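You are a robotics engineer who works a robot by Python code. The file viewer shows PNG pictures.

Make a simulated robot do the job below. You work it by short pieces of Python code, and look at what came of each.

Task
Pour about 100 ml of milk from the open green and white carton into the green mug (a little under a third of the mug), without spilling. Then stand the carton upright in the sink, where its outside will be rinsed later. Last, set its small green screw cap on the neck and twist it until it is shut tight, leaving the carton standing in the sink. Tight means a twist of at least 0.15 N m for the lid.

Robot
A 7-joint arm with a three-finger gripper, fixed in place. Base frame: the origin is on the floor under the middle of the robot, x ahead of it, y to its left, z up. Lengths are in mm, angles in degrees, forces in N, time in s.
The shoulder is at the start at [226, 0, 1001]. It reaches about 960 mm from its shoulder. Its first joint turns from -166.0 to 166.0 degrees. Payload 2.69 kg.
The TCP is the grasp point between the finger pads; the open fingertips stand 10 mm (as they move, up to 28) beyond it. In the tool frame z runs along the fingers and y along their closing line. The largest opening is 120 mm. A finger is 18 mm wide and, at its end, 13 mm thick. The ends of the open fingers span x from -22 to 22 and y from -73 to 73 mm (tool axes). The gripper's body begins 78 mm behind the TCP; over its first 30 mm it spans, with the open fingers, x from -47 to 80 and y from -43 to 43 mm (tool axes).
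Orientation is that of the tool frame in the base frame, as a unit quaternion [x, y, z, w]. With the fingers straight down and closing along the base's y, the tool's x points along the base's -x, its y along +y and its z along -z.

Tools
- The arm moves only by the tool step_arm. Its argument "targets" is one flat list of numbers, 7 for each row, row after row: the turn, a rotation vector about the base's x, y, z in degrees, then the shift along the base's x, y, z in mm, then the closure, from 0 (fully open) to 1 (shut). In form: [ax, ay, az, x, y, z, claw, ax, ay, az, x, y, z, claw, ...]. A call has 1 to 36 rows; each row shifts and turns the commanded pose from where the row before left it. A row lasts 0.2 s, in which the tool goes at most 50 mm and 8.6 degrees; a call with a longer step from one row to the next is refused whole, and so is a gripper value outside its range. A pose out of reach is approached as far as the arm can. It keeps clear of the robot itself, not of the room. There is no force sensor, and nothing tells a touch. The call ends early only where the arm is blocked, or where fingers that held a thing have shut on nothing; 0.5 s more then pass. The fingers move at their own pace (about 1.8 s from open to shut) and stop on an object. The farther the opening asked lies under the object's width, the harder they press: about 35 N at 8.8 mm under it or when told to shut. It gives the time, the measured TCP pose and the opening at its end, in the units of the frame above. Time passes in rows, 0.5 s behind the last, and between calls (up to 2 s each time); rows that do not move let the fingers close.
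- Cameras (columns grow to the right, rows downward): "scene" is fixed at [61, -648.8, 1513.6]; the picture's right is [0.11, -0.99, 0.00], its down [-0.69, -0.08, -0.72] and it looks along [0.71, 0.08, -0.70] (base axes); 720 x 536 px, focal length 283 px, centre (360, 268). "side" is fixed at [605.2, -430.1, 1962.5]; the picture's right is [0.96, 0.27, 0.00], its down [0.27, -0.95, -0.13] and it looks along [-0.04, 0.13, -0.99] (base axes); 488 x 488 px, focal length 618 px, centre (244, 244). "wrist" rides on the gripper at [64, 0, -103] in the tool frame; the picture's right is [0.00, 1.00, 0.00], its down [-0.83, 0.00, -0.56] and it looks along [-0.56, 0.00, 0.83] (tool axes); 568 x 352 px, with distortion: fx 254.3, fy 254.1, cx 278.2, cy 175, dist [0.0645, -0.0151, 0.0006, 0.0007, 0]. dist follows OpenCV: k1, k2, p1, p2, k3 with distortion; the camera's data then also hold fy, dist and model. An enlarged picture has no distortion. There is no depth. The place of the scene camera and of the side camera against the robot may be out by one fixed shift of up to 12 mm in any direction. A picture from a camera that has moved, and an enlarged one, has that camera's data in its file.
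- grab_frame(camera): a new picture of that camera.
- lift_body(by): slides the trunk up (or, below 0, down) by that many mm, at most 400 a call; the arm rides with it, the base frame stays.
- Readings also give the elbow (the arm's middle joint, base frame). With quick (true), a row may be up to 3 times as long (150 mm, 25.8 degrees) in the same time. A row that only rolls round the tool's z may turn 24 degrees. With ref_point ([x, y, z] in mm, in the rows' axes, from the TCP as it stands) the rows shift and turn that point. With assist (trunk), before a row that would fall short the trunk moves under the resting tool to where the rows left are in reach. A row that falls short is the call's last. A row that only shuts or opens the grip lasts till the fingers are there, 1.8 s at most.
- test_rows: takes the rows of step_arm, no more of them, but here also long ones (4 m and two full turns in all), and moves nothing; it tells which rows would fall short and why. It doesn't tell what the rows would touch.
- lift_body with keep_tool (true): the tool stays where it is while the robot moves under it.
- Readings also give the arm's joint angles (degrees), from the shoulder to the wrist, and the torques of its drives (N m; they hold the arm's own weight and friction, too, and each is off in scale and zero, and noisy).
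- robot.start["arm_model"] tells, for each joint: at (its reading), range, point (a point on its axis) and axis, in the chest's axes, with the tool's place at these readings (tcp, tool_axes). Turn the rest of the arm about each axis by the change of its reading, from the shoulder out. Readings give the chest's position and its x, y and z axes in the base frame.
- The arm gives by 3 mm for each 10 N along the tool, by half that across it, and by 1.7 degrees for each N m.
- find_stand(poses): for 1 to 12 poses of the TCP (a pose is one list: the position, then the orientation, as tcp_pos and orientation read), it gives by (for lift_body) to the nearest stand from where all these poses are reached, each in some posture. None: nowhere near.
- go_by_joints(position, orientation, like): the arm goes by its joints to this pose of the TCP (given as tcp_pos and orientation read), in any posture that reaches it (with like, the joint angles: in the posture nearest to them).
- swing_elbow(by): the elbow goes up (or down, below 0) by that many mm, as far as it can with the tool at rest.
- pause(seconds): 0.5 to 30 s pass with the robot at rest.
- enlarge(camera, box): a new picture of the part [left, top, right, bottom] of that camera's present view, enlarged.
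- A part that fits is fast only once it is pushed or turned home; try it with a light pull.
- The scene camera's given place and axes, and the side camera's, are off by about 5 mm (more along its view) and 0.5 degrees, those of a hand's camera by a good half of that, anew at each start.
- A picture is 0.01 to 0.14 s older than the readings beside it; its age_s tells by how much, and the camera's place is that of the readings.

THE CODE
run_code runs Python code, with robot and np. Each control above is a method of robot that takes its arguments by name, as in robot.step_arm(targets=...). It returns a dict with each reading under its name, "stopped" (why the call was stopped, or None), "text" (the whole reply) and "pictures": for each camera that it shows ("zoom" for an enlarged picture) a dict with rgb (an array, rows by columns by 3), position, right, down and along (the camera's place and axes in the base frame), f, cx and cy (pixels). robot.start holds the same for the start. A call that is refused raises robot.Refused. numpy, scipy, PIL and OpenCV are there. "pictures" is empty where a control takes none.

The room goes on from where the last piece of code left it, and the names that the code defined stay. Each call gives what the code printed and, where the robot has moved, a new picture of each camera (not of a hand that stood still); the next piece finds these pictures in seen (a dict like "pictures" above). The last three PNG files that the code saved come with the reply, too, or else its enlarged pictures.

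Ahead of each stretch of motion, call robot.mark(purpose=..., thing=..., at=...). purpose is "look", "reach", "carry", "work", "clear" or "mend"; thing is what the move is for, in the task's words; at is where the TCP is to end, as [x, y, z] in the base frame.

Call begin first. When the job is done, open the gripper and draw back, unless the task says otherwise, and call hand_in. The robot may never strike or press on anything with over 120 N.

Request:
begin()

```text
The code runs in /workdir/runs/start0.
t: 0.0
tcp_pos: [512.9, -15.5, 1103.0]
orientation: [0.0, 1.0, 0.0, 0.001]
opening: 119.8
joint angles: [70.9, 113.9, -45.1, 115.7, -45.2, 113.9, -115.2]
joint torques: [0.93, 10.94, 5.17, -6.39, 0.05, 0.12, 0.15]
elbow: [354.3, -294.4, 1171.3]
trunk travel left (down, up): [-578.0, 36.0]
chest position: [125.4, 1.3, 1000.4]
chest axes: [[1.0, 0.0, 0.0], [0.0, 1.0, 0.0], [0.0, 0.0, 1.0]]
at 0 s; pictures: scene, wrist, side
```

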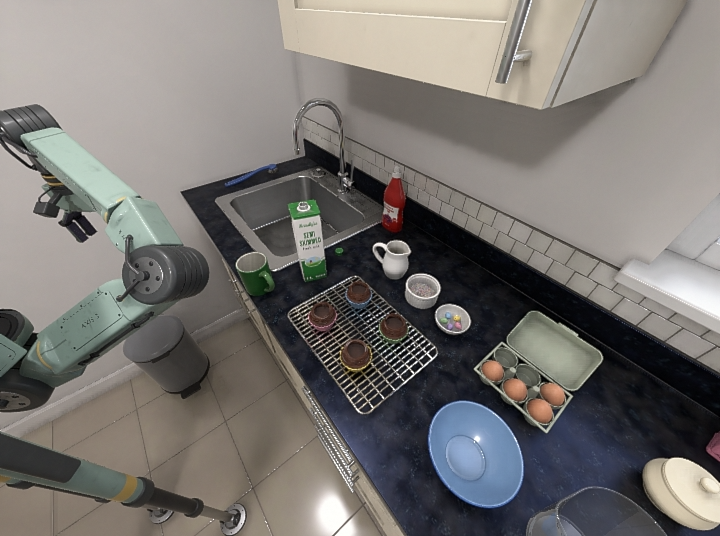

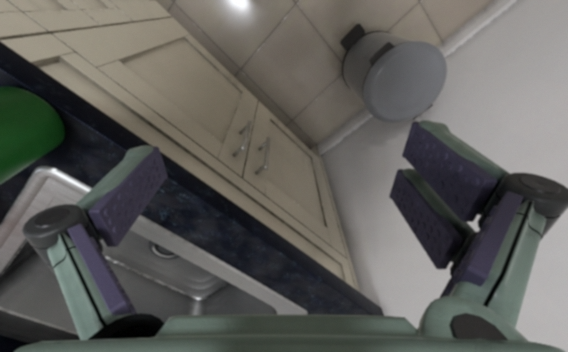

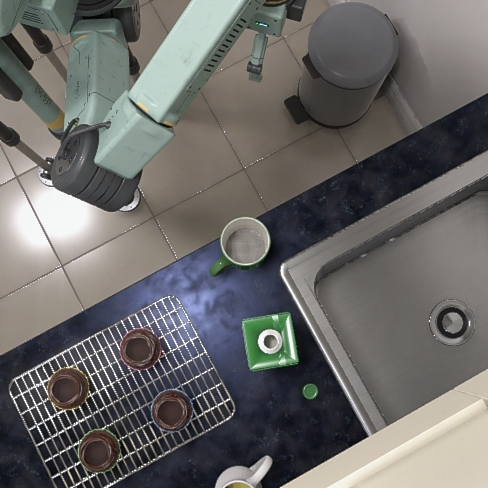

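```python
import numpy as np, json
from PIL import Image
print(robot.start.keys())
print(robot.start['arm_model'])
for k,v in robot.start['pictures'].items():
    print(k,{a:b for a,b in v.items() if a!='rgb'})
print(robot.start['text'])
Z={}
def zoom(name,cam,box):
    r=robot.enlarge(camera=cam,box=box)
    p=r['pictures']['zoom']
    Z[name]=p
    Image.fromarray(p['rgb']).save(name+'.png')
    print(name,p['rgb'].shape,{a:b for a,b in p.items() if a!='rgb'})
    return p
zoom('s1','side',[200,205,340,345]);zoom('s2','side',[225,300,335,410]);zoom('c1','scene',[225,185,355,315])
```

```text
dict_keys(['stopped', 'text', 't', 'tcp_pos', 'orientation', 'opening', 'joint angles', 'joint torques', 'elbow', 'trunk travel left (down, up)', 'chest position', 'chest axes', 'pictures', 'arm_model'])
{'at': [70.91, 113.89, -45.14, 115.71, -45.16, 113.9, -115.24], 'range': [[-164.0, 164.0], [-66.0, 124.0], [-147.0, 147.0], [2.0, 147.0], [-164.0, 164.0], [-115.0, 115.0], [-172.0, 172.0]], 'point': [[100.0, 0.0, 100.0], [100.0, 0.0, 0.0], [132.3, -93.3, 43.7], [228.0, -293.3, 168.6], [291.2, -217.9, 238.0], [386.6, -15.4, 337.2], [386.6, -15.4, 267.2]], 'axis': [[0.0, 0.0, -1.0], [-0.945, -0.327, 0.0], [0.299, -0.864, 0.405], [-0.7604, 0.0407, 0.6481], [0.3897, 0.8269, 0.4054], [-0.9045, 0.4264, -0.0002], [0.0002, 0.0001, -1.0]], 'slides': [False, False, False, False, False, False, False], 'tcp': [386.7, -15.4, 101.8], 'tool_axes': [[-1.0, -0.0001, -0.0002], [-0.0001, 1.0, 0.0001], [0.0002, 0.0001, -1.0]]}
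scene {'position': array([  61. , -648.8, 1513.6]), 'right': array([ 0.1108, -0.9938,  0.    ]), 'down': array([-0.6926, -0.0772, -0.7172]), 'along': array([ 0.7128,  0.0795, -0.6969]), 'f': 282.7, 'cx': 360.0, 'cy': 268.0, 'age_s': 0.076}
wrist {'position': array([ 447.7,  -15.5, 1206. ]), 'right': array([-6.1e-03,  1.0e+00,  7.0e-04]), 'down': array([0.8307, 0.0046, 0.5567]), 'along': array([ 0.5567,  0.004 , -0.8307]), 'f': 254.3, 'cx': 278.2, 'cy': 175.0, 'fy': 254.1, 'dist': array([ 0.0645, -0.0151,  0.0006,  0.0007,  0.    ]), 'model': 'radial', 'age_s': 0.068}
side {'position': array([ 605.2, -430.1, 1962.5]), 'right': array([0.9618, 0.2738, 0.    ]), 'down': array([ 0.2715, -0.9536, -0.1305]), 'along': array([-0.0357,  0.1255, -0.9915]), 'f': 617.6, 'cx': 244.0, 'cy': 244.0, 'age_s': 0.073}
t: 0.0
tcp_pos: [512.9, -15.5, 1103.0]
orientation: [0.0, 1.0, 0.0, 0.001]
opening: 119.8
joint angles: [70.9, 113.9, -45.1, 115.7, -45.2, 113.9, -115.2]
joint torques: [0.93, 10.94, 5.17, -6.39, 0.05, 0.12, 0.15]
elbow: [354.3, -294.4, 1171.3]
trunk travel left (down, up): [-578.0, 36.0]
chest position: [125.4, 1.3, 1000.4]
chest axes: [[1.0, 0.0, 0.0], [0.0, 1.0, 0.0], [0.0, 0.0, 1.0]]
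s1 (488, 488, 3) {'position': array([ 605.2, -430.1, 1962.5]), 'right': array([0.9618, 0.2738, 0.    ]), 'down': array([ 0.2715, -0.9536, -0.1305]), 'along': array([-0.0357,  0.1255, -0.9915]), 'f': 2152.8, 'cx': 153.4, 'cy': 135.9, 'age_s': 0.073}
s2 (488, 488, 3) {'position': array([ 605.2, -430.1, 1962.5]), 'right': array([0.9618, 0.2738, 0.    ]), 'down': array([ 0.2715, -0.9536, -0.1305]), 'along': array([-0.0357,  0.1255, -0.9915]), 'f': 2739.9, 'cx': 84.3, 'cy': -248.4, 'age_s': 0.073}
c1 (536, 720, 3) {'position': array([  61. , -648.8, 1513.6]), 'right': array([ 0.1108, -0.9938,  0.    ]), 'down': array([-0.6926, -0.0772, -0.7172]), 'along': array([ 0.7128,  0.0795, -0.6969]), 'f': 1165.8, 'cx': 648.6, 'cy': 342.2, 'age_s': 0.076}
at 0 s; pictures: s1.png, s2.png, c1.png
```

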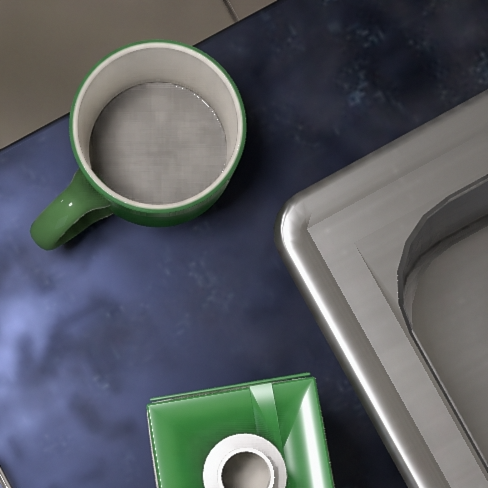

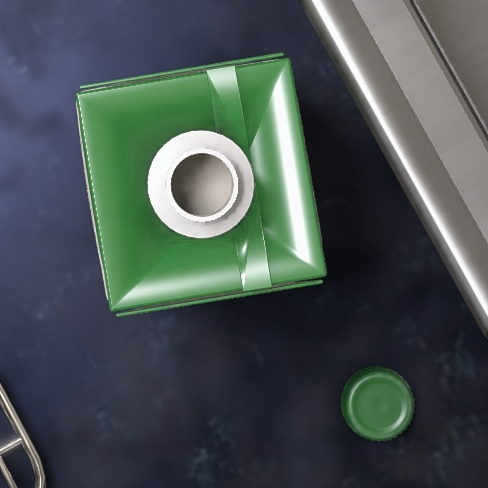

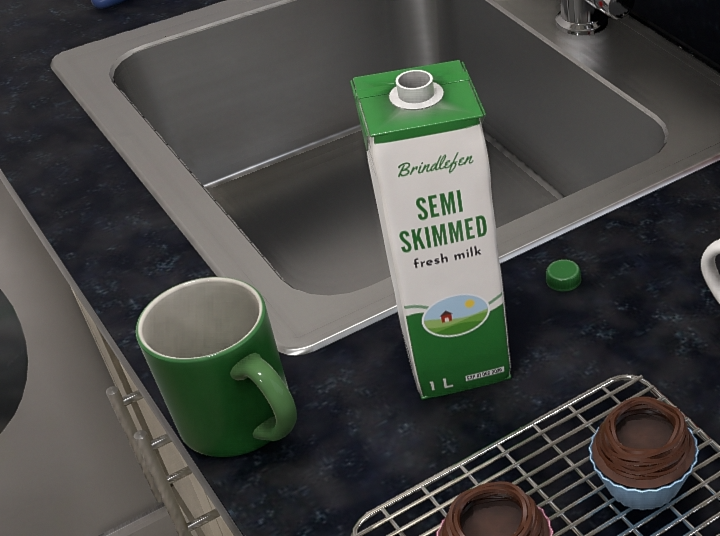

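```python
zoom('c2','scene',[275,190,335,235]);zoom('c3','scene',[280,240,360,290]);zoom('c4','scene',[220,245,290,300])
```

```text
c2 (536, 720, 3) {'position': array([  61. , -648.8, 1513.6]), 'right': array([ 0.1108, -0.9938,  0.    ]), 'down': array([-0.6926, -0.0772, -0.7172]), 'along': array([ 0.7128,  0.0795, -0.6969]), 'f': 3367.8, 'cx': 1015.1, 'cy': 929.1, 'age_s': 0.076}
c3 (536, 720, 3) {'position': array([  61. , -648.8, 1513.6]), 'right': array([ 0.1108, -0.9938,  0.    ]), 'down': array([-0.6926, -0.0772, -0.7172]), 'along': array([ 0.7128,  0.0795, -0.6969]), 'f': 2544.7, 'cx': 720.0, 'cy': 295.0, 'age_s': 0.076}
c4 (536, 720, 3) {'position': array([  61. , -648.8, 1513.6]), 'right': array([ 0.1108, -0.9938,  0.    ]), 'down': array([-0.6926, -0.0772, -0.7172]), 'along': array([ 0.7128,  0.0795, -0.6969]), 'f': 2755.4, 'cx': 1383.3, 'cy': 224.1, 'age_s': 0.076}
at 0 s; pictures: c2.png, c3.png, c4.png
```

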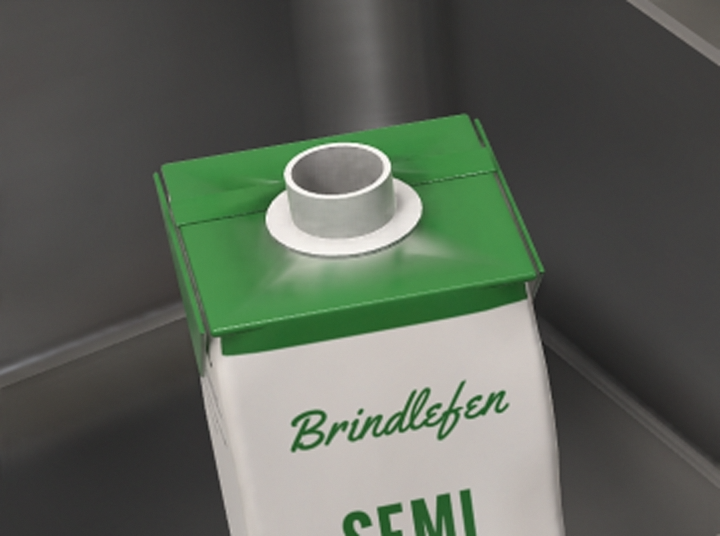

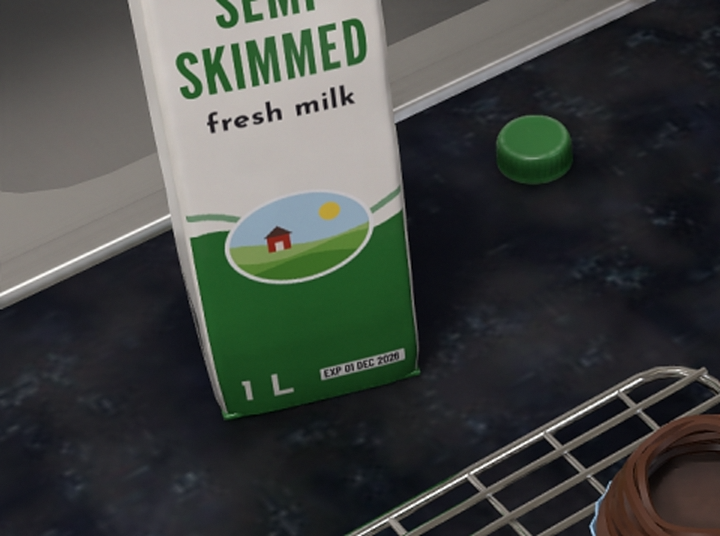

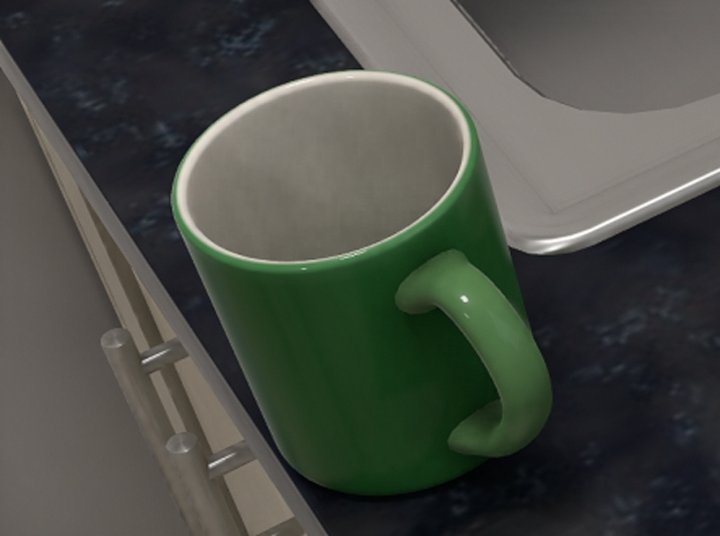

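```python
zoom('c5','scene',[190,80,430,280]);zoom('s3','side',[268,150,488,450]);zoom('s4','side',[0,0,488,488])
```

```text
c5 (536, 720, 3) {'position': array([  61. , -648.8, 1513.6]), 'right': array([ 0.1108, -0.9938,  0.    ]), 'down': array([-0.6926, -0.0772, -0.7172]), 'along': array([ 0.7128,  0.0795, -0.6969]), 'f': 757.7, 'cx': 494.0, 'cy': 503.8, 'age_s': 0.076}
s3 (488, 488, 3) {'position': array([ 605.2, -430.1, 1962.5]), 'right': array([0.9618, 0.2738, 0.    ]), 'down': array([ 0.2715, -0.9536, -0.1305]), 'along': array([-0.0357,  0.1255, -0.9915]), 'f': 1004.6, 'cx': 91.1, 'cy': 152.9, 'age_s': 0.073}
s4 (488, 488, 3) {'position': array([ 605.2, -430.1, 1962.5]), 'right': array([0.9618, 0.2738, 0.    ]), 'down': array([ 0.2715, -0.9536, -0.1305]), 'along': array([-0.0357,  0.1255, -0.9915]), 'f': 617.6, 'cx': 244.0, 'cy': 244.0, 'age_s': 0.073}
at 0 s; pictures: c5.png, s3.png, s4.png
```

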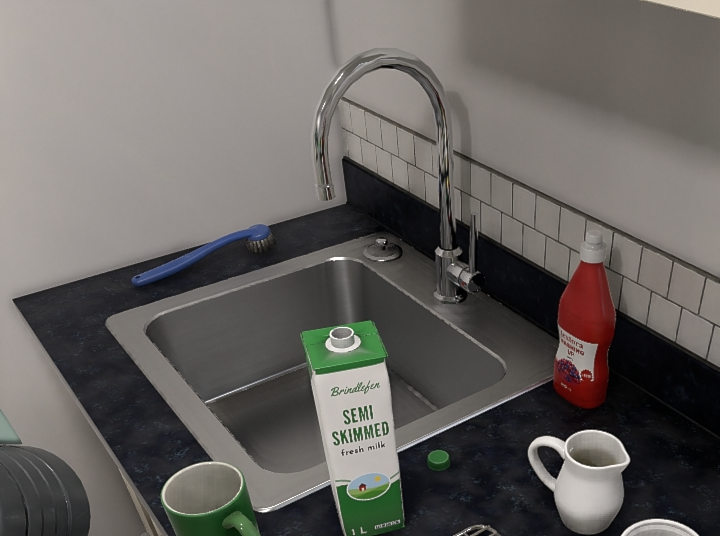

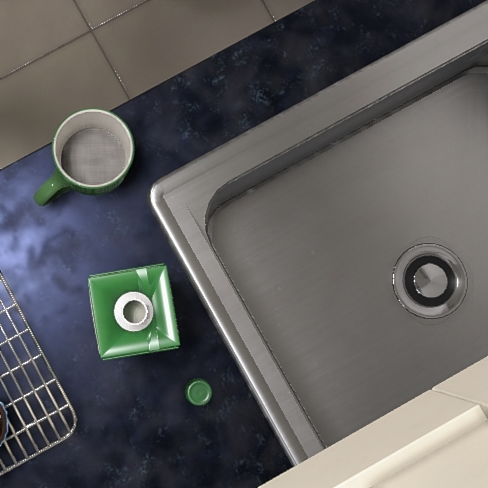

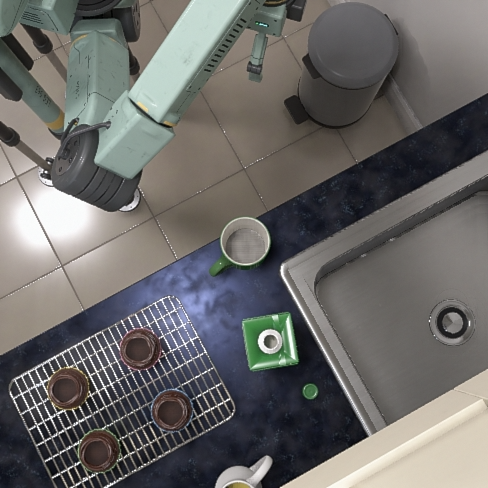

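```python
import cv2
np.set_printoptions(precision=1,suppress=True,linewidth=160)
Z['scene0']=robot.start['pictures']['scene'];Z['side0']=robot.start['pictures']['side'];Z['wrist0']=robot.start['pictures']['wrist']
def P(p): return Z[p] if isinstance(p,str) else p
def ray(p,u,v):
    p=P(p)
    if 'dist' in p:
        K=np.array([[p['f'],0,p['cx']],[0,p['fy'],p['cy']],[0,0,1]])
        x,y=cv2.undistortPoints(np.array([[[u,v]]],float),K,np.array(p['dist'])).ravel()
    else:
        x=(u-p['cx'])/p['f'];y=(v-p['cy'])/p['f']
    d=p['right']*x+p['down']*y+p['along']
    return np.array(p['position'],float),d/np.linalg.norm(d)
def proj(p,X):
    p=P(p);X=np.atleast_2d(X)-p['position']
    c=np.stack([X@p['right'],X@p['down'],X@p['along']],1)
    if 'dist' in p:
        K=np.array([[p['f'],0,p['cx']],[0,p['fy'],p['cy']],[0,0,1]])
        return cv2.projectPoints(c,np.zeros(3),np.zeros(3),K,np.array(p['dist']))[0].reshape(-1,2)
    return np.stack([c[:,0]/c[:,2]*p['f']+p['cx'],c[:,1]/c[:,2]*p['f']+p['cy']],1)
def tri(*obs):
    A=np.zeros((3,3));b=np.zeros(3);R=[]
    for o in obs:
        c,d=ray(*o);M=np.eye(3)-np.outer(d,d);A+=M;b+=M@c;R.append((c,M))
    X=np.linalg.solve(A,b)
    return X,[ (M@(X-c)) for c,M in R][0]
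def onz(p,u,v,z):
    c,d=ray(p,u,v);return c+d*(z-c[2])/d[2]
print('neck',tri(('s2',202,185),('c2',338,170)))
print('top corner near-left',tri(('s2',78,95),('c2',212,335)))
print('top corner near-right',tri(('s2',110,311),('c2',537,276)))
print('top corner far-left',tri(('s2',290,58),('c2',162,165)))
print('top corner far-right',tri(('s2',326,276),('c2',467,114)))
print('cap top',tri(('s2',379,405),('c3',534,137)))
print('mug rim',tri(('s1',157,126),('c4',324,170)))
print('sink corner',tri(('s1',284,208),('c4',535,248)))
print('cupcake',tri(('s4',173,412),('c1',643,424)))
```

```text
neck (array([ 645. , -442.5, 1144. ]), array([ 0.5, -1.4,  0. ]))
top corner near-left (array([ 602.4, -426.6, 1131.4]), array([ 0.4, -1. , -0. ]))
top corner near-right (array([ 629.2, -486.1, 1131.9]), array([ 0.5, -1.6,  0.1]))
top corner far-left (array([ 660.9, -398.8, 1132.7]), array([ 0.5, -1.2, -0. ]))
top corner far-right (array([ 688.2, -458.3, 1132.6]), array([ 0.5, -1.3,  0.1]))
cap top (array([ 740.6, -505. ,  920.3]), array([ 0.3, -1.1,  0.1]))
mug rim (array([ 570.9, -303.8, 1004.5]), array([-0.1,  0.3,  0. ]))
sink corner (array([ 639.7, -315.4,  908. ]), array([ 0.9, -1.9, -0.2]))
cupcake (array([ 536.2, -590.5,  977.7]), array([ 0.5, -1.8,  0.3]))
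at 0 s; pictures: none, as the robot has not moved
```

```python
for z in (900,905,910):
    a=onz('c3',225,418,z);b=onz('c3',420,374,z);print(z,a,b,np.linalg.norm(a-b))
def d2(p,a,b,z): return np.linalg.norm(onz(p,*a,z)-onz(p,*b,z))
print('neck outer',d2('s2',(166,185),(239,185),1144),'inner',d2('s2',(171,185),(234,185),1144))
print('neck outer',d2('c2',(284,176),(393,166),1144))
print('cap',d2('s2',(342,404),(415,404),915))
print('mug outer',d2('s1',(69,126),(246,126),1004),'inner',d2('s1',(79,126),(236,126),1004),'bottom',d2('s1',(90,150),(228,150),915),onz('s1',159,150,915))
print('counter edge',onz('s4',0,356,905),onz('s4',487,94,905))
print('sink rim',onz('s3',152,190,908),onz('s3',294,465,908),onz('s3',487,2,908))
print('sink inner',onz('s3',207,225,908),onz('s3',324,447,908),onz('s3',225,184,908),onz('s3',487,40,908))
print('sink inner scene',[onz('c5',*q,908) for q in [(146,330),(340,258),(505,370),(275,472)]])
print('sink floor far-left corner',tri(('s3',478,68),('c5',205,403)))
for z in (700,730,760):
    print(z,'drain',onz('s3',429,281,z),'floor edges',onz('c5',205,403,z),onz('c5',310,365,z),onz('c5',390,368,z),onz('c5',436,408,z), onz('s3',478,68,z),onz('s3',300,166,z))
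print('tap base',onz('c5',449,297,910))
print('wall corner',onz('c5',346,204,905),onz('c5',14,300,905),onz('c5',700,435,905))
print('jug',tri(('s4',238,487),('c5',595,450)))
zoom('c6','scene',[235,165,375,265]);zoom('s5','side',[388,160,488,260]);zoom('c7','scene',[260,0,700,200])
```

```text
900 [ 612.7 -423.1  900. ] [ 639.7 -483.1  900. ] 65.73523400156806
905 [ 608.2 -424.9  905. ] [ 635.  -484.4  905. ] 65.19958183401941
910 [ 603.7 -426.8  910. ] [ 630.2 -485.8  910. ] 64.66392966647072
neck outer 21.54620051683981 inner 18.59466619946452
neck outer 22.121562223300753
cap 27.293123142630005
mug outer 79.53119383379537 inner 70.5446182593551 bottom 67.66562040324042 [ 572.  -303.5  915. ]
counter edge [ 223.5 -592.2  905. ] [910.2  82.  905. ]
sink rim [ 639.7 -317.   908. ] [ 853.4 -548.1  908. ] [933.5 -21.4 908. ]
sink inner [ 705.  -336.7  908. ] [ 878.4 -522.5  908. ] [ 712.1 -289.8  908. ] [942.9 -62.5 908. ]
sink inner scene [array([994.6, -19. , 908. ]), array([1254.6, -248.9,  908. ]), array([ 949.6, -565.2,  908. ]), array([ 705.7, -312.8,  908. ])]
sink floor far-left corner (array([985.2, -66.6, 782.3]), array([  5.3, -10.9,  -1.8]))
700 drain [1009.  -309.9  700. ] floor edges [1092.6  -14.6  700. ] [1230.3 -166.9  700. ] [1237.3 -319.9  700. ] [1123.8 -426.9  700. ] [1006.7  -28.9  700. ] [ 818.5 -214.   700. ]
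730 drain [ 999.4 -312.7  730. ] floor edges [1054.6  -38.   730. ] [1187.2 -184.6  730. ] [1193.9 -332.1  730. ] [1084.6 -435.1  730. ] [997.1 -38.5 730. ] [ 813.5 -219.1  730. ]
760 drain [ 989.8 -315.6  760. ] floor edges [1016.6  -61.4  760. ] [1144.1 -202.4  760. ] [1150.5 -344.2  760. ] [1045.4 -443.3  760. ] [987.6 -48.  760. ] [ 808.4 -224.3  760. ]
tap base [1139.3 -456.6  910. ]
wall corner [1482.9 -200.7  905. ] [1061.9  232.5  905. ] [ 837.3 -825.7  905. ]
jug (array([ 663.7, -673.8, 1007.9]), array([  1.8, -12. ,   3. ]))
c6 (536, 720, 3) {'position': array([  61. , -648.8, 1513.6]), 'right': array([ 0.1, -1. ,  0. ]), 'down': array([-0.7, -0.1, -0.7]), 'along': array([ 0.7,  0.1, -0.7]), 'f': 1454.1, 'cx': 642.9, 'cy': 540.6, 'age_s': 0.076}
s5 (488, 488, 3) {'position': array([ 605.2, -430.1, 1962.5]), 'right': array([1. , 0.3, 0. ]), 'down': array([ 0.3, -1. , -0.1]), 'along': array([-0. ,  0.1, -1. ]), 'f': 3013.9, 'cx': -702.7, 'cy': 409.9, 'age_s': 0.073}
c7 (536, 720, 3) {'position': array([  61. , -648.8, 1513.6]), 'right': array([ 0.1, -1. ,  0. ]), 'down': array([-0.7, -0.1, -0.7]), 'along': array([ 0.7,  0.1, -0.7]), 'f': 462.7, 'cx': 163.6, 'cy': 438.5, 'age_s': 0.076}
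at 0 s; pictures: c6.png, s5.png, c7.png
```

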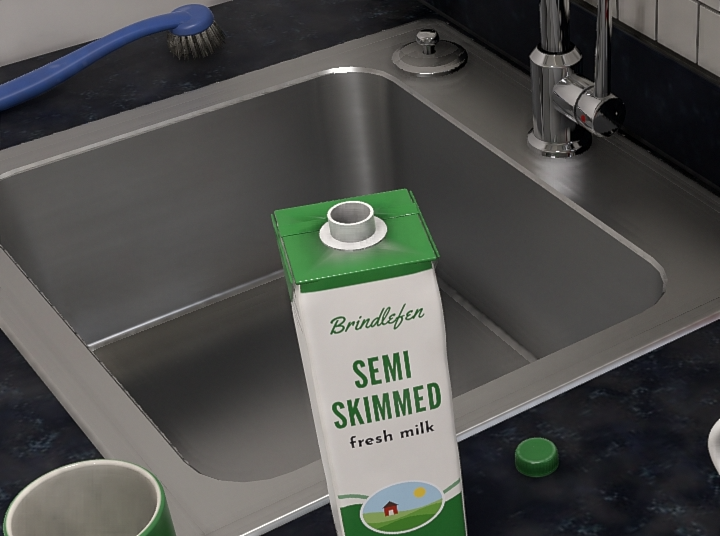

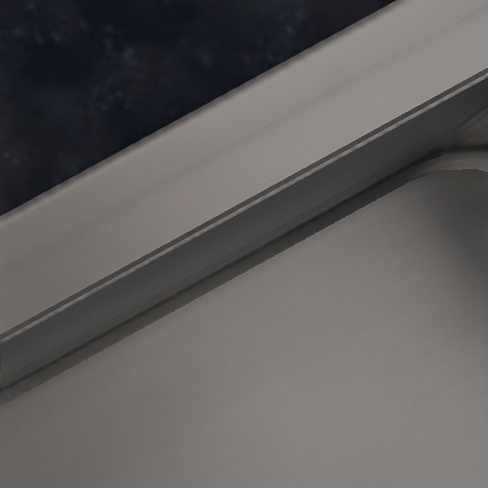

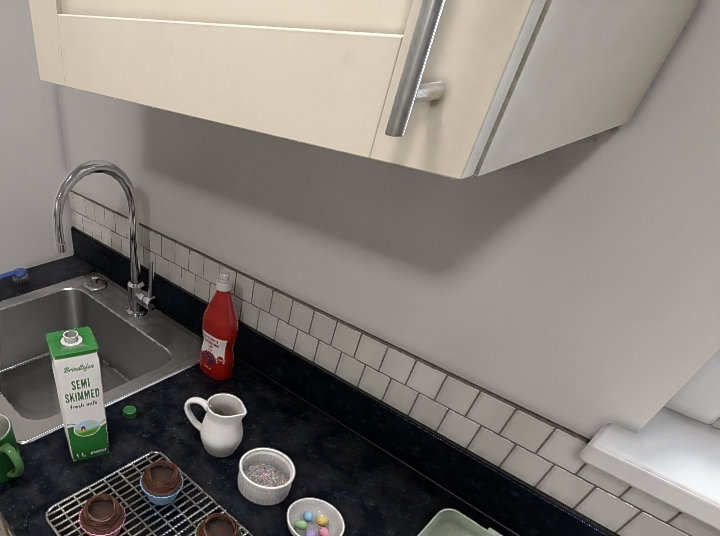

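```python
def zoom(name,cam,box):
    r=robot.enlarge(camera=cam,box=[int(round(b)) for b in box])
    p=r['pictures']['zoom']
    Z[name]=p
    Image.fromarray(p['rgb']).save(name+'.png')
    return p
zoom('w1','wrist',[110,220,270,320]);zoom('w2','wrist',[0,80,200,220]);zoom('s6','side',[408,280,488,360])
```

```text
at 0 s; pictures: w1.png, w2.png, s6.png
```

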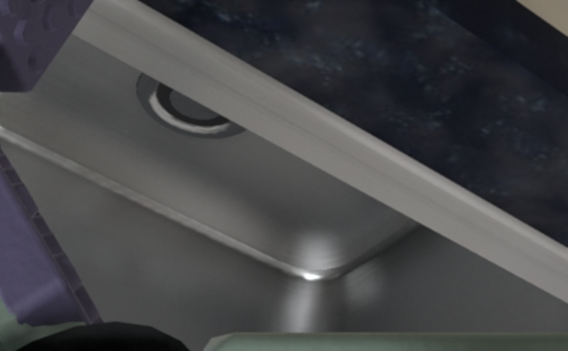

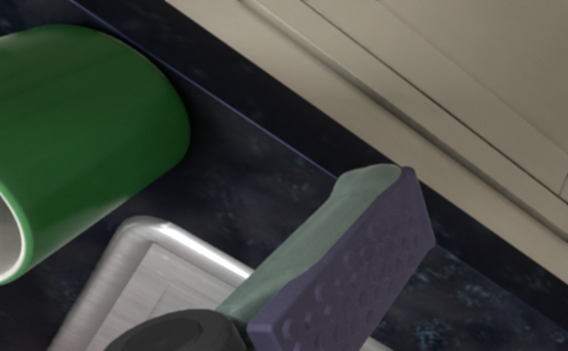

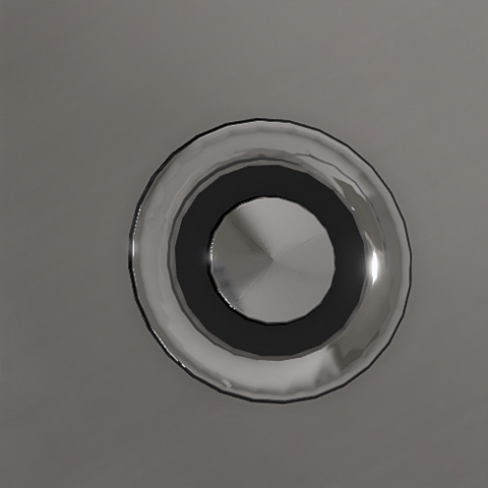

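```python
zoom('g1','scene',[0,150,130,250]);zoom('g2','side',[215,0,315,100]);zoom('g3','wrist',[0,0,568,352])
```

```text
at 0 s; pictures: g1.png, g2.png, g3.png
```

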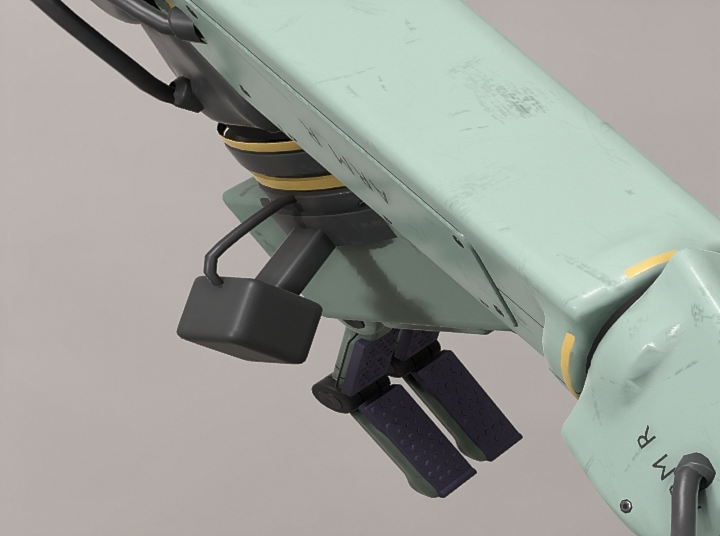

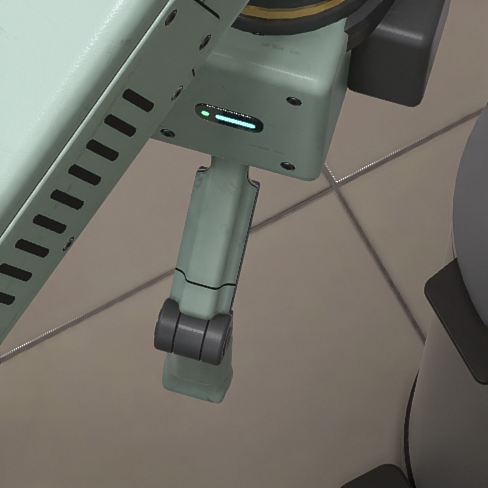

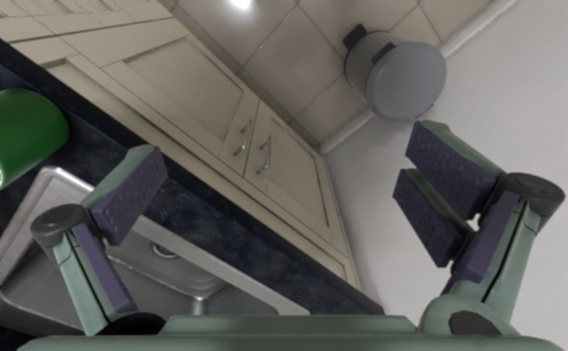

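```python
from scipy.spatial.transform import Rotation as Ro
U=np.array([np.cos(np.radians(44.5)),np.sin(np.radians(44.5)),0]);W=np.array([U[1],-U[0],0])
def uw(X): return np.array([X@U,X@W,X[2]])
X,e=tri(('s6',270,261),('w1',198,98));print('drain',X,e,uw(X))
X,e=tri(('s1',284,208),('w2',133,219));print('sinkcorner',X,e)
tcp=np.array(robot.start['tcp_pos']);R0=Ro.from_quat(robot.start['orientation'])
pts=np.array([[9,-73,10],[-9,-73,10],[9,-60,10],[-9,-60,10],[22,60,10],[4,60,10],[-4,60,10],[-22,60,10],[22,73,10]])
B=tcp+R0.apply(pts)
for n in ('g1','g2','g3','w2'): print(n,proj(n,B).round(0).tolist())
for z in (720,735,750,765):
    print(z,'front floor (side)',uw(onz('s5',200,297,z)),'back floor (scene)',uw(onz('c6',490,323,z)),'back floor (wrist)',uw(onz('w1',150,205,z)),'far floor',uw(onz('c6',190,309,z)),uw(onz('w1',375,250,z)))
print('rim front',uw(onz('s5',200,232,908)),'rim back',uw(onz('c6',520,168,908)),'rim far',uw(onz('c6',190,116,908)),'rim front wrist',uw(onz('w1',300,167,908)),uw(onz('w1',300,98,908)),uw(onz('s5',200,106,908)))
# cupboard lower front edge
def plane(p,a,b):
    c,d1=ray(p,*a);_,d2_=ray(p,*b);n=np.cross(d1,d2_);return c,n/np.linalg.norm(n)
c,n=plane('s4',(304,487),(487,374))
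for q in [(41,80),(463,178)]:
    c2,d=ray('c7',*q);X=c2+d*((c-c2)@n)/(d@n);print('cupboard',X,uw(X))
# tap
for q in [(325,198),(385,50),(312,140)]:
    c2,d=ray('c5',*q);X=c2+d*(492-c2@U)/(d@U);print('tap',X,uw(X))
print('handle',tri(('s1',45,235),('c4',520,350)))
```

```text
drain [ 998.3 -313.   737.1] [0.1 0.2 0.1] [492.6 923.  737.1]
sinkcorner [ 634.2 -317.   919.5] [-4.3 -2.2 -0.4]
g1 [[752.0, 520.0], [779.0, 494.0], [724.0, 518.0], [752.0, 492.0], [445.0, 518.0], [478.0, 492.0], [492.0, 480.0], [524.0, 455.0], [417.0, 516.0]]
g2 [[129.0, 395.0], [186.0, 411.0], [140.0, 356.0], [198.0, 371.0], [207.0, -14.0], [263.0, 1.0], [288.0, 7.0], [345.0, 23.0], [218.0, -52.0]]
g3 [[127.0, 140.0], [138.0, 172.0], [154.0, 140.0], [163.0, 172.0], [411.0, 116.0], [401.0, 151.0], [397.0, 165.0], [388.0, 193.0], [440.0, 116.0]]
w2 [[335.0, 152.0], [362.0, 230.0], [402.0, 153.0], [424.0, 230.0], [1038.0, 92.0], [1012.0, 179.0], [1002.0, 213.0], [981.0, 282.0], [1109.0, 92.0]]
720 front floor (side) [562.4 726.3 720. ] back floor (scene) [ 545.9 1077.1  720. ] back floor (wrist) [ 546.9 1096.5  720. ] far floor [738.  868.5 720. ] [ 727.4 1008.6  720. ]
735 front floor (side) [557.2 726.3 735. ] back floor (scene) [ 527.8 1066.3  735. ] back floor (wrist) [ 539.5 1072.7  735. ] far floor [716.3 861.6 735. ] [714.5 987.5 735. ]
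750 front floor (side) [552.  726.4 750. ] back floor (scene) [ 509.7 1055.5  750. ] back floor (wrist) [ 532.1 1048.9  750. ] far floor [694.5 854.8 750. ] [701.6 966.4 750. ]
765 front floor (side) [546.8 726.4 765. ] back floor (scene) [ 491.6 1044.7  765. ] back floor (wrist) [ 524.8 1025.1  765. ] far floor [672.8 847.9 765. ] [688.6 945.3 765. ]
rim front [509.1 706.8 908. ] rim back [ 481.9 1079.9  908. ] rim far [727.4 907.5 908. ] rim front wrist [491.8 713.3 908. ] [460.3 669.4 908. ] [532.6 667.5 908. ]
cupboard [ 835.3 -393.3 1424. ] [ 320.1  866.  1424. ]
cupboard [ 434.8 -814.3 1420.3] [-260.7  885.5 1420.3]
tap [1007.8 -323.6 1114.9] [ 492.   937.2 1114.9]
tap [1084.3 -401.5 1267.5] [ 492.  1046.3 1267.5]
tap [1004.1 -319.9 1187.2] [ 492.   932.  1187.2]
handle (array([ 534.9, -363.9,  978.4]), array([ 0.3, -0.7, -0.1]))
at 0 s; pictures: none, as the robot has not moved
```

```python
from scipy.optimize import least_squares
CAM={}  # picture name -> (camera, tool pose)
def kind(p):
    pos=P(p)['position']
    if np.linalg.norm(pos-np.array([61,-648.8,1513.6]))<1: return 0
    if np.linalg.norm(pos-np.array([605.2,-430.1,1962.5]))<1: return 1
    return 2
def corr(p,x=None):
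    x=CX if x is None else x
    k=kind(p);p=dict(P(p));M=np.stack([p['right'],p['down'],p['along']],1)
    u_,s_,v_=np.linalg.svd(M);M=u_@v_
    q=x[3+6*k:9+6*k]
    p['position']=p['position']+M@q[:3]+(x[:3] if k<2 else 0)
    M=M@Ro.from_rotvec(np.radians(q[3:])).as_matrix()
    p['right'],p['down'],p['along']=M.T
    return p
def tp(r,v): return np.array(r['tcp_pos'])+Ro.from_quat(r['orientation']).apply(v)
S=robot.start
known=[(tp(S,[22,60,10]),'g1',440,497,1),(tp(S,[4,60,10]),'g1',476,471,1),(tp(S,[-4,60,10]),'g1',490,461,1),(tp(S,[-22,60,10]),'g1',523,437,1),
       (tp(S,[0,-71,10]),'g2',192,396,1.2),
       (tp(S,[9,-60,10]),'w2',412,168,.7),(tp(S,[-9,-60,10]),'w2',437,243,.7),(tp(S,[22,60,10]),'g3',416,121,.7),(tp(S,[4,60,10]),'g3',405,155,.7),(tp(S,[-4,60,10]),'g3',401,170,.7),(tp(S,[-22,60,10]),'g3',392,196,.7)]
unk={'neck':[('s2',202,185),('c2',338,170)],'t1':[('s2',78,95),('c2',212,335)],'t2':[('s2',110,311),('c2',537,276)],'t3':[('s2',290,58),('c2',162,165)],'t4':[('s2',326,276),('c2',467,114)],
 'cap':[('s2',379,405),('c3',534,137)],'mug':[('s1',157,126),('c4',326,167)],'drain':[('s6',270,261),('w1',198,98)],'sinkc':[('s1',284,208),('w2',133,219),('c4',530,250)]}
sig={'drain':2.5,'sinkc':2,'mug':1}
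def bundle(show=True):
    global CX,PT
    names=list(unk);x0=np.concatenate([np.zeros(21)]+[tri(*unk[n])[0] for n in names])
    def res1(X,p,u,v,x):
        q=corr(p,x);dist=(X-q['position'])@q['along'];return (proj(q,X)[0]-[u,v])/q['f']*dist
    def f(x):
        r=[x[:3]/6,x[3:6]/[3,3,5],x[6:9]/.35,x[9:12]/[3,3,5],x[12:15]/.35,x[15:18]/[2,2,3],x[18:21]/.2]
        for X,p,u,v,s in known: r.append(res1(X,p,u,v,x)/s)
        for i,n in enumerate(names):
            for p,u,v in unk[n]: r.append(res1(x[21+3*i:24+3*i],p,u,v,x)/sig.get(n,.6))
        return np.concatenate(r)
    s=least_squares(f,x0);CX=s.x[:21];PT={n:s.x[21+3*i:24+3*i] for i,n in enumerate(names)}
    if show:
        print('cost',s.cost,np.round(CX,2).tolist())
        for n in names: print(n,PT[n],[res1(PT[n],*o,CX).round(1).tolist() for o in unk[n]])
        print([ (p,res1(X,p,u,v,CX).round(1).tolist()) for X,p,u,v,s_ in known])
bundle()
for z in (900,905): print(onz(corr('c3'),225,418,z),onz(corr('c3'),420,374,z))
```

```text
cost 8.98350304582198 [-3.66, -0.14, -1.42, -1.11, 0.64, 3.43, 0.12, 0.06, -0.5, -1.51, 0.67, -2.93, -0.07, -0.28, -0.14, -2.09, -2.22, -0.04, 0.12, -0.04, 0.13]
neck [ 636.4 -444.6 1144.7] [[0.0, 0.1], [-0.1, 0.0]]
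t1 [ 593.8 -429.2 1132.3] [[-0.0, -0.1], [0.1, -0.0]]
t2 [ 620.7 -488.1 1133.3] [[0.0, 0.1], [-0.1, 0.0]]
t3 [ 652.2 -401.1 1133. ] [[0.0, 0.1], [-0.1, 0.0]]
t4 [ 679.6 -460.1 1133.5] [[-0.0, -0.2], [0.2, -0.0]]
cap [ 730.9 -507.3  925.2] [[-0.0, -0.1], [0.1, -0.0]]
mug [ 562.1 -308.3 1007.2] [[0.0, 0.1], [-0.1, 0.0]]
drain [ 989.1 -314.9  737.8] [[1.8, -1.2], [-1.6, -1.5]]
sinkc [ 627.5 -321.1  916.2] [[-2.4, 2.3], [1.6, 0.1], [-1.1, -1.8]]
[('g1', [0.9, 0.3]), ('g1', [-0.2, 0.4]), ('g1', [0.0, -0.1]), ('g1', [-0.6, -0.2]), ('g2', [0.2, -0.5]), ('w2', [0.2, -0.4]), ('w2', [-0.5, -0.0]), ('g3', [-0.1, -0.1]), ('g3', [0.0, 0.2]), ('g3', [-0.1, -0.4]), ('g3', [0.1, 0.5])]
[ 607.8 -424.6  900. ] [ 635.3 -483.9  900. ]
[ 603.3 -426.5  905. ] [ 630.6 -485.3  905. ]
at 0 s; pictures: none, as the robot has not moved
```

```python
AM=robot.start['arm_model'];AT=np.array(AM['at']);RNG=np.array(AM['range']);PTS=np.array(AM['point']);AX=np.array(AM['axis']);AX=AX/np.linalg.norm(AX,axis=1)[:,None]
def fk(q,chest):
    R=np.eye(3);t=np.zeros(3);js=[];ax=[]
    for i in range(7):
        js.append(R@PTS[i]+t+chest);ax.append(R@AX[i])
        Ri=Ro.from_rotvec(AX[i]*np.radians(q[i]-AT[i])).as_matrix()
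        t=R@(PTS[i]-Ri@PTS[i])+t;R=R@Ri
    return R@np.array(AM['tcp'])+t+chest,Ro.from_matrix(R@np.array(AM['tool_axes']).T),np.array(js),np.array(ax)
def ik(p,R,q0,chest,w=0.02):
    def f(q):
        a,b,_,_=fk(q,chest);return np.concatenate([a-p,np.degrees((b*R.inv()).as_rotvec())*4,(q-q0)*w])
    s=least_squares(f,np.clip(q0,RNG[:,0]+.01,RNG[:,1]-.01),bounds=(RNG[:,0],RNG[:,1]));return s.x,np.linalg.norm(s.fun[:6])
def az(a): return np.array([np.cos(np.radians(a)),np.sin(np.radians(a)),0])
EZ=np.array([0,0,1.])
def grip_R(baz,alpha):  # camera under, on the robot's side
    a=np.radians(alpha);z=az(baz)*np.cos(a)-EZ*np.sin(a);y=az(baz+90);x=np.cross(y,z)
    return Ro.from_matrix(np.stack([x,y,z],1))
def rv(axis,deg): return Ro.from_rotvec(np.array(axis,float)*np.radians(deg))
def rows_of(poses,p0,R0):
    out=[]
    for p,R,c in poses:
        out+= list(np.degrees((R*R0.inv()).as_rotvec()))+list(np.array(p)-p0)+[c];p0=np.array(p,float);R0=R
    return [float(v) for v in out]
chest=np.array(S['chest position'])
CT=np.array([636.5,-444.6,1133.]);MUG=np.array([562.1,-308.3,1007.])
def plan(alpha,d,bp,sgn,bs):
    Rg=grip_R(-64.8,alpha);pg=CT-EZ*d-az(-64.8)*4
    L=[(pg-Rg.apply([0,0,90]),Rg,0),(pg,Rg,0),(pg+EZ*30,Rg,0)]
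    n=az(bp-90*sgn)
    for th,h in ((30,125),(50,85),(65,40),(80,22),(95,22)):
        Rt=rv(az(bp),sgn*th)
        lip=MUG-n*12+EZ*h
        p=lip+Rt.apply(-n*10-EZ*(12+d)-az(bp)*4)
        L.append((p,Rt*grip_R(bp,alpha),0))
    ps=U*345+W*785
    L.append((ps+EZ*(945+219-d),grip_R(bs,alpha),0));L.append((ps+EZ*(738+219-d),grip_R(bs,alpha),0))
    return L
for args in [(50,50,-65,1,-45.5),(50,50,-45,1,-45.5),(50,50,-30,-1,-45.5)]:
    L=plan(*args);q=AT.copy();print(args)
    for p,R,c in L:
        q,e=ik(p,R,q,chest);js=fk(q,chest)[2];print(p,q,round(e,1),'elbow',js[3],'wrist',js[5],proj('scene0',js[[3,5]]).round().tolist())
    print(robot.test_rows(targets=rows_of(L,tcp,R0))['text'])
```

```text
(50, 50, -65, 1, -45.5)
[ 610.2 -388.6 1151.9] [  97.1  118.9  -61.6   97.9  -94.9   98.9 -111. ] 0.0 elbow [ 218.3 -307.2 1189.1] wrist [ 545.7 -251.7 1332.2] [[111.0, 343.0], [169.0, 135.0]]
[ 634.8 -441.  1083. ] [  95.5  112.9  -69.8   96.9 -102.    92.  -112.1] 0.0 elbow [ 227.1 -327.2 1151.8] wrist [ 570.4 -304.  1263.3] [[145.0, 353.0], [217.0, 168.0]]
[ 634.8 -441.  1113. ] [  94.5  115.1  -68.1   93.2 -100.3   93.5 -114.6] 0.0 elbow [ 232.7 -320.8 1164.9] wrist [ 570.4 -304.  1293.3] [[138.0, 344.0], [211.0, 153.0]]
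[ 607.2 -282.8 1083.3] [ 103.3  101.4  -52.4  127.1 -100.4   88.8  -77.8] 0.0 elbow [ 172.6 -344.4 1092.9] wrist [ 461.6 -183.8 1239.5] [[153.0, 411.0], [130.0, 204.0]]
[ 620.2 -276.8 1059.8] [ 105.9   87.1  -54.2  135.9 -113.2   78.5  -67.7] 0.0 elbow [ 153.9 -353.3 1002.8] wrist [ 431.  -198.  1175.7] [[180.0, 445.0], [145.0, 242.0]]
[ 626.  -274.1 1029.9] [ 108.9   72.4  -60.   142.3 -127.6   70.   -62.8] 0.0 elbow [ 141.4 -338.4  908.6] wrist [ 414.  -205.9 1106.1] [[192.0, 467.0], [161.0, 275.0]]
[ 628.2 -273.1 1028.1] [ 111.    59.1  -63.7  145.1 -138.4   61.6  -60.2] 0.0 elbow [ 141.4 -305.8  828.8] wrist [ 403.3 -210.9 1059.4] [[193.0, 474.0], [171.0, 294.0]]
[ 626.5 -273.9 1044.4] [ 111.2   47.3  -64.7  146.1 -146.3   53.3  -57.5] 0.0 elbow [ 155.7 -266.3  767.2] wrist [ 399.7 -212.6 1028.7] [[191.0, 469.0], [178.0, 305.0]]
[ 796.3 -318.1 1114. ] [  66.7  106.   -62.5   82.2 -113.3   99.  -124.1] 0.0 elbow [ 389.1 -300.1 1115.3] wrist [ 690.2 -210.1 1294.3] [[197.0, 285.0], [197.0, 129.0]]
[ 796.3 -318.1  907. ] [  73.3   88.8  -76.2   99.8 -126.5   89.3 -112.6] 0.0 elbow [ 361.5 -333.8 1001. ] wrist [ 690.2 -210.1 1087.3] [[227.0, 332.0], [227.0, 209.0]]
would fall short: row 1, 2, 3 (row 1: the arm would meet the robot's body; short by 317.0 mm and 61.0 degrees; another posture of the arm reaches the last pose; with assist the robot looks for a place from which the rows are in reach)
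(50, 50, -45, 1, -45.5)
[ 610.2 -388.6 1151.9] [  97.1  118.9  -61.6   97.9  -94.9   98.9 -111. ] 0.0 elbow [ 218.3 -307.2 1189.1] wrist [ 545.7 -251.7 1332.2] [[111.0, 343.0], [169.0, 135.0]]
[ 634.8 -441.  1083. ] [  95.5  112.9  -69.8   96.9 -102.    92.  -112.1] 0.0 elbow [ 227.1 -327.2 1151.8] wrist [ 570.4 -304.  1263.3] [[145.0, 353.0], [217.0, 168.0]]
[ 634.8 -441.  1113. ] [  94.5  115.1  -68.1   93.2 -100.3   93.5 -114.6] 0.0 elbow [ 232.7 -320.8 1164.9] wrist [ 570.4 -304.  1293.3] [[138.0, 344.0], [211.0, 153.0]]
[ 595.8 -268.9 1083.3] [ 107.1   93.5  -48.4  126.8  -90.5   81.7 -100.8] 0.0 elbow [ 145.2 -348.4 1046.1] wrist [ 425.1 -225.6 1239.5] [[160.0, 443.0], [138.0, 217.0]]
[ 605.9 -258.9 1059.8] [109.2  78.7 -50.2 132.8 -95.8  71.3 -94. ] 0.0 elbow [ 133.4 -345.2  952.3] wrist [ 401.2 -249.5 1175.7] [[182.0, 467.0], [161.0, 255.0]]
[ 610.5 -254.3 1029.9] [ 112.2   64.2  -55.   137.4 -101.8   63.   -92.3] 0.0 elbow [ 126.7 -318.   862.2] wrist [ 387.9 -262.8 1106.1] [[188.0, 481.0], [181.0, 287.0]]
[ 612.2 -252.6 1028.1] [ 113.9   52.4  -57.4  139.  -104.1   55.7  -91.5] 0.0 elbow [ 132.2 -282.1  795.8] wrist [ 379.6 -271.1 1059.4] [[186.0, 481.0], [192.0, 305.0]]
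[ 610.8 -253.9 1044.4] [ 114.    43.1  -57.7  139.5 -104.8   48.6  -89.2] 0.0 elbow [ 147.  -248.2  750.6] wrist [ 376.8 -273.9 1028.7] [[184.0, 475.0], [199.0, 316.0]]
[ 796.3 -318.1 1114. ] [  69.1  110.9  -68.    82.1 -106.8   93.9 -122.3] 0.0 elbow [ 374.1 -296.8 1141.4] wrist [ 690.2 -210.1 1294.3] [[185.0, 281.0], [197.0, 129.0]]
[ 796.3 -318.1  907. ] [  74.6   95.   -81.5   99.8 -121.4   84.1 -109.1] 0.0 elbow [ 354.4 -334.7 1036.7] wrist [ 690.2 -210.1 1087.3] [[220.0, 325.0], [227.0, 209.0]]
would fall short: row 1, 2, 3 (row 1: the arm would meet the robot's body; short by 317.0 mm and 61.0 degrees; another posture of the arm reaches the last pose; with assist the robot looks for a place from which the rows are in reach)
(50, 50, -30, -1, -45.5)
[ 610.2 -388.6 1151.9] [  97.1  118.9  -61.6   97.9  -94.9   98.9 -111. ] 0.0 elbow [ 218.3 -307.2 1189.1] wrist [ 545.7 -251.7 1332.2] [[111.0, 343.0], [169.0, 135.0]]
[ 634.8 -441.  1083. ] [  95.5  112.9  -69.8   96.9 -102.    92.  -112.1] 0.0 elbow [ 227.1 -327.2 1151.8] wrist [ 570.4 -304.  1263.3] [[145.0, 353.0], [217.0, 168.0]]
[ 634.8 -441.  1113. ] [  94.5  115.1  -68.1   93.2 -100.3   93.5 -114.6] 0.0 elbow [ 232.7 -320.8 1164.9] wrist [ 570.4 -304.  1293.3] [[138.0, 344.0], [211.0, 153.0]]
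[ 532.8 -351.  1083.3] [ 114.5  110.9  -56.   127.5 -100.4   93.2 -144.2] 0.0 elbow [ 115.8 -310.4 1147.6] wrist [ 446.8 -197.3 1239.4] [[69.0, 443.0], [131.0, 209.0]]
[ 525.7 -363.4 1059.8] [ 114.3  117.4  -65.6  135.  -114.1   94.9 -144.5] 0.0 elbow [ 125.7 -297.  1179.1] wrist [ 463.7 -168.1 1175.7] [[45.0, 423.0], [142.0, 231.0]]
[ 522.4 -369.  1029.9] [ 110.4  122.3  -78.3  140.5 -127.2   98.6 -141.2] 0.0 elbow [ 153.  -292.2 1199. ] wrist [ 473.1 -151.8 1106. ] [[49.0, 389.0], [155.0, 254.0]]
[ 521.2 -371.1 1028.1] [ 104.5  124.   -88.5  142.7 -139.4  106.8 -143.8] 0.0 elbow [ 184.8 -295.9 1202.5] wrist [ 478.9 -141.6 1059.4] [[74.0, 361.0], [162.0, 267.0]]
[ 522.2 -369.4 1044.4] [ 100.3  124.   -95.7  143.5 -151.7  114.8 -151.9] 0.0 elbow [ 206.1 -300.5 1198.8] wrist [ 480.9 -138.2 1028.6] [[94.0, 347.0], [168.0, 275.0]]
[ 796.3 -318.1 1114. ] [  66.   104.7  -61.    82.1 -115.1  100.4 -124.8] 0.0 elbow [ 393.6 -300.3 1108.1] wrist [ 690.2 -210.1 1294.3] [[200.0, 285.0], [197.0, 129.0]]
[ 796.3 -318.1  907. ] [  72.9   87.   -74.7   99.8 -128.1   90.8 -113.7] 0.0 elbow [ 363.9 -332.7  991. ] wrist [ 690.2 -210.1 1087.3] [[229.0, 334.0], [227.0, 209.0]]
would fall short: row 1, 2, 3, 4, 5, 6, 7, 8, 9 (row 1: the arm would meet the robot's body; short by 317.0 mm and 61.0 degrees; another posture of the arm reaches the last pose; with assist the robot looks for a place from which the rows are in reach)
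at 0 s; pictures: scene, wrist, side
```

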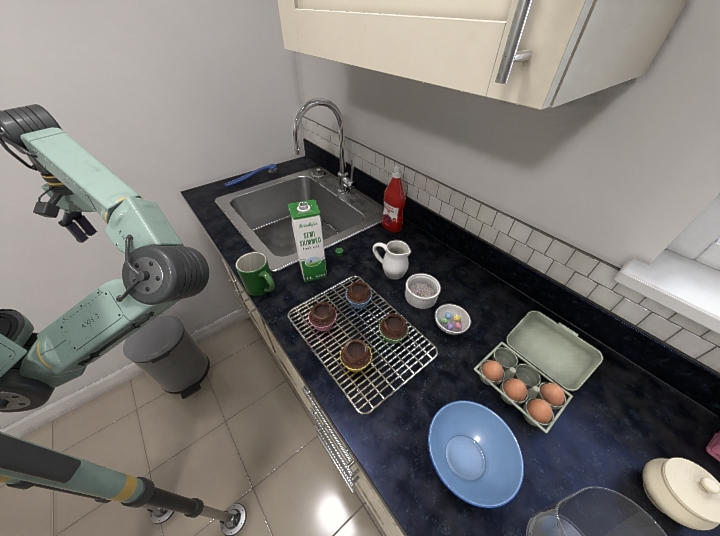

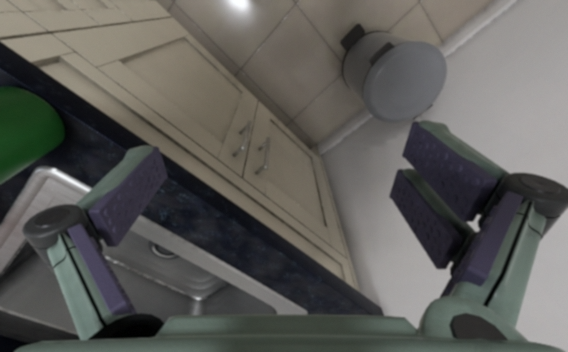

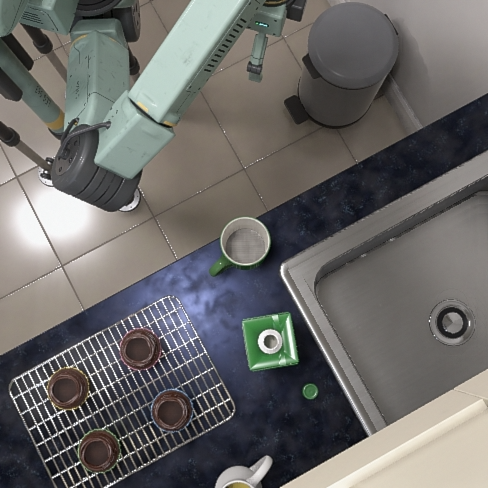

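```python
def test(L,p0=None,R0_=None):
    r=robot.test_rows(targets=rows_of(L,tcp if p0 is None else p0,R0 if R0_ is None else R0_));return r
Rg=grip_R(-64.8,50);pre=np.array([610.2,-388.6,1151.9])
r=test([(pre,R0,0)]);print(r.keys(),r['text'])
for name,L in {'rot only':[(tcp,Rg,0)],'yaw only':[(tcp,grip_R(-65,90),0)],'pitch only':[(tcp,grip_R(0,50),0)],
 'pitch first':[(tcp+[60,-80,30],grip_R(-5,65),0),(pre,Rg,0)],
 'pitch first2':[(tcp+[100,-150,50],grip_R(-15,55),0),(pre,Rg,0)],
 'pitch first3':[(tcp+[120,-50,50],grip_R(-5,65),0),(pre,Rg,0)],
 'shift first':[(pre,grip_R(-30,70),0),(pre,Rg,0)]}.items():
    print(name,test(L)['text'])
print(robot.find_stand(poses=[list(map(float,list(p)+list(R.as_quat()))) for p,R,c in plan(50,50,-65,1,-45.5)])['text'])
zoom('b1','scene',[0,200,260,536]);zoom('b2','side',[0,0,240,240])
```

```text
dict_keys(['stopped', 'text', 'would fall short', 'pictures']) would fall short: row 1 (row 1: the arm would meet the robot's body; short by 325.0 mm and 0.0 degrees; no clear posture reaches the last pose from here; it does with the tool turned by [-15.0, 0.0, 0.0] degrees about the base axes; with assist the robot looks for a place from which the rows are in reach)
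rot only would fall short: row 1 (row 1: the arm would meet the robot's body; short by 0.0 mm and 38.0 degrees; another posture of the arm reaches the last pose; with assist the robot looks for a place from which the rows are in reach)
yaw only every row is in reach
pitch only every row is in reach
pitch first every row is in reach
pitch first2 every row is in reach
pitch first3 every row is in reach
shift first every row is in reach
by: 0.0
at 0 s; pictures: scene, wrist, side, b1.png, b2.png
```

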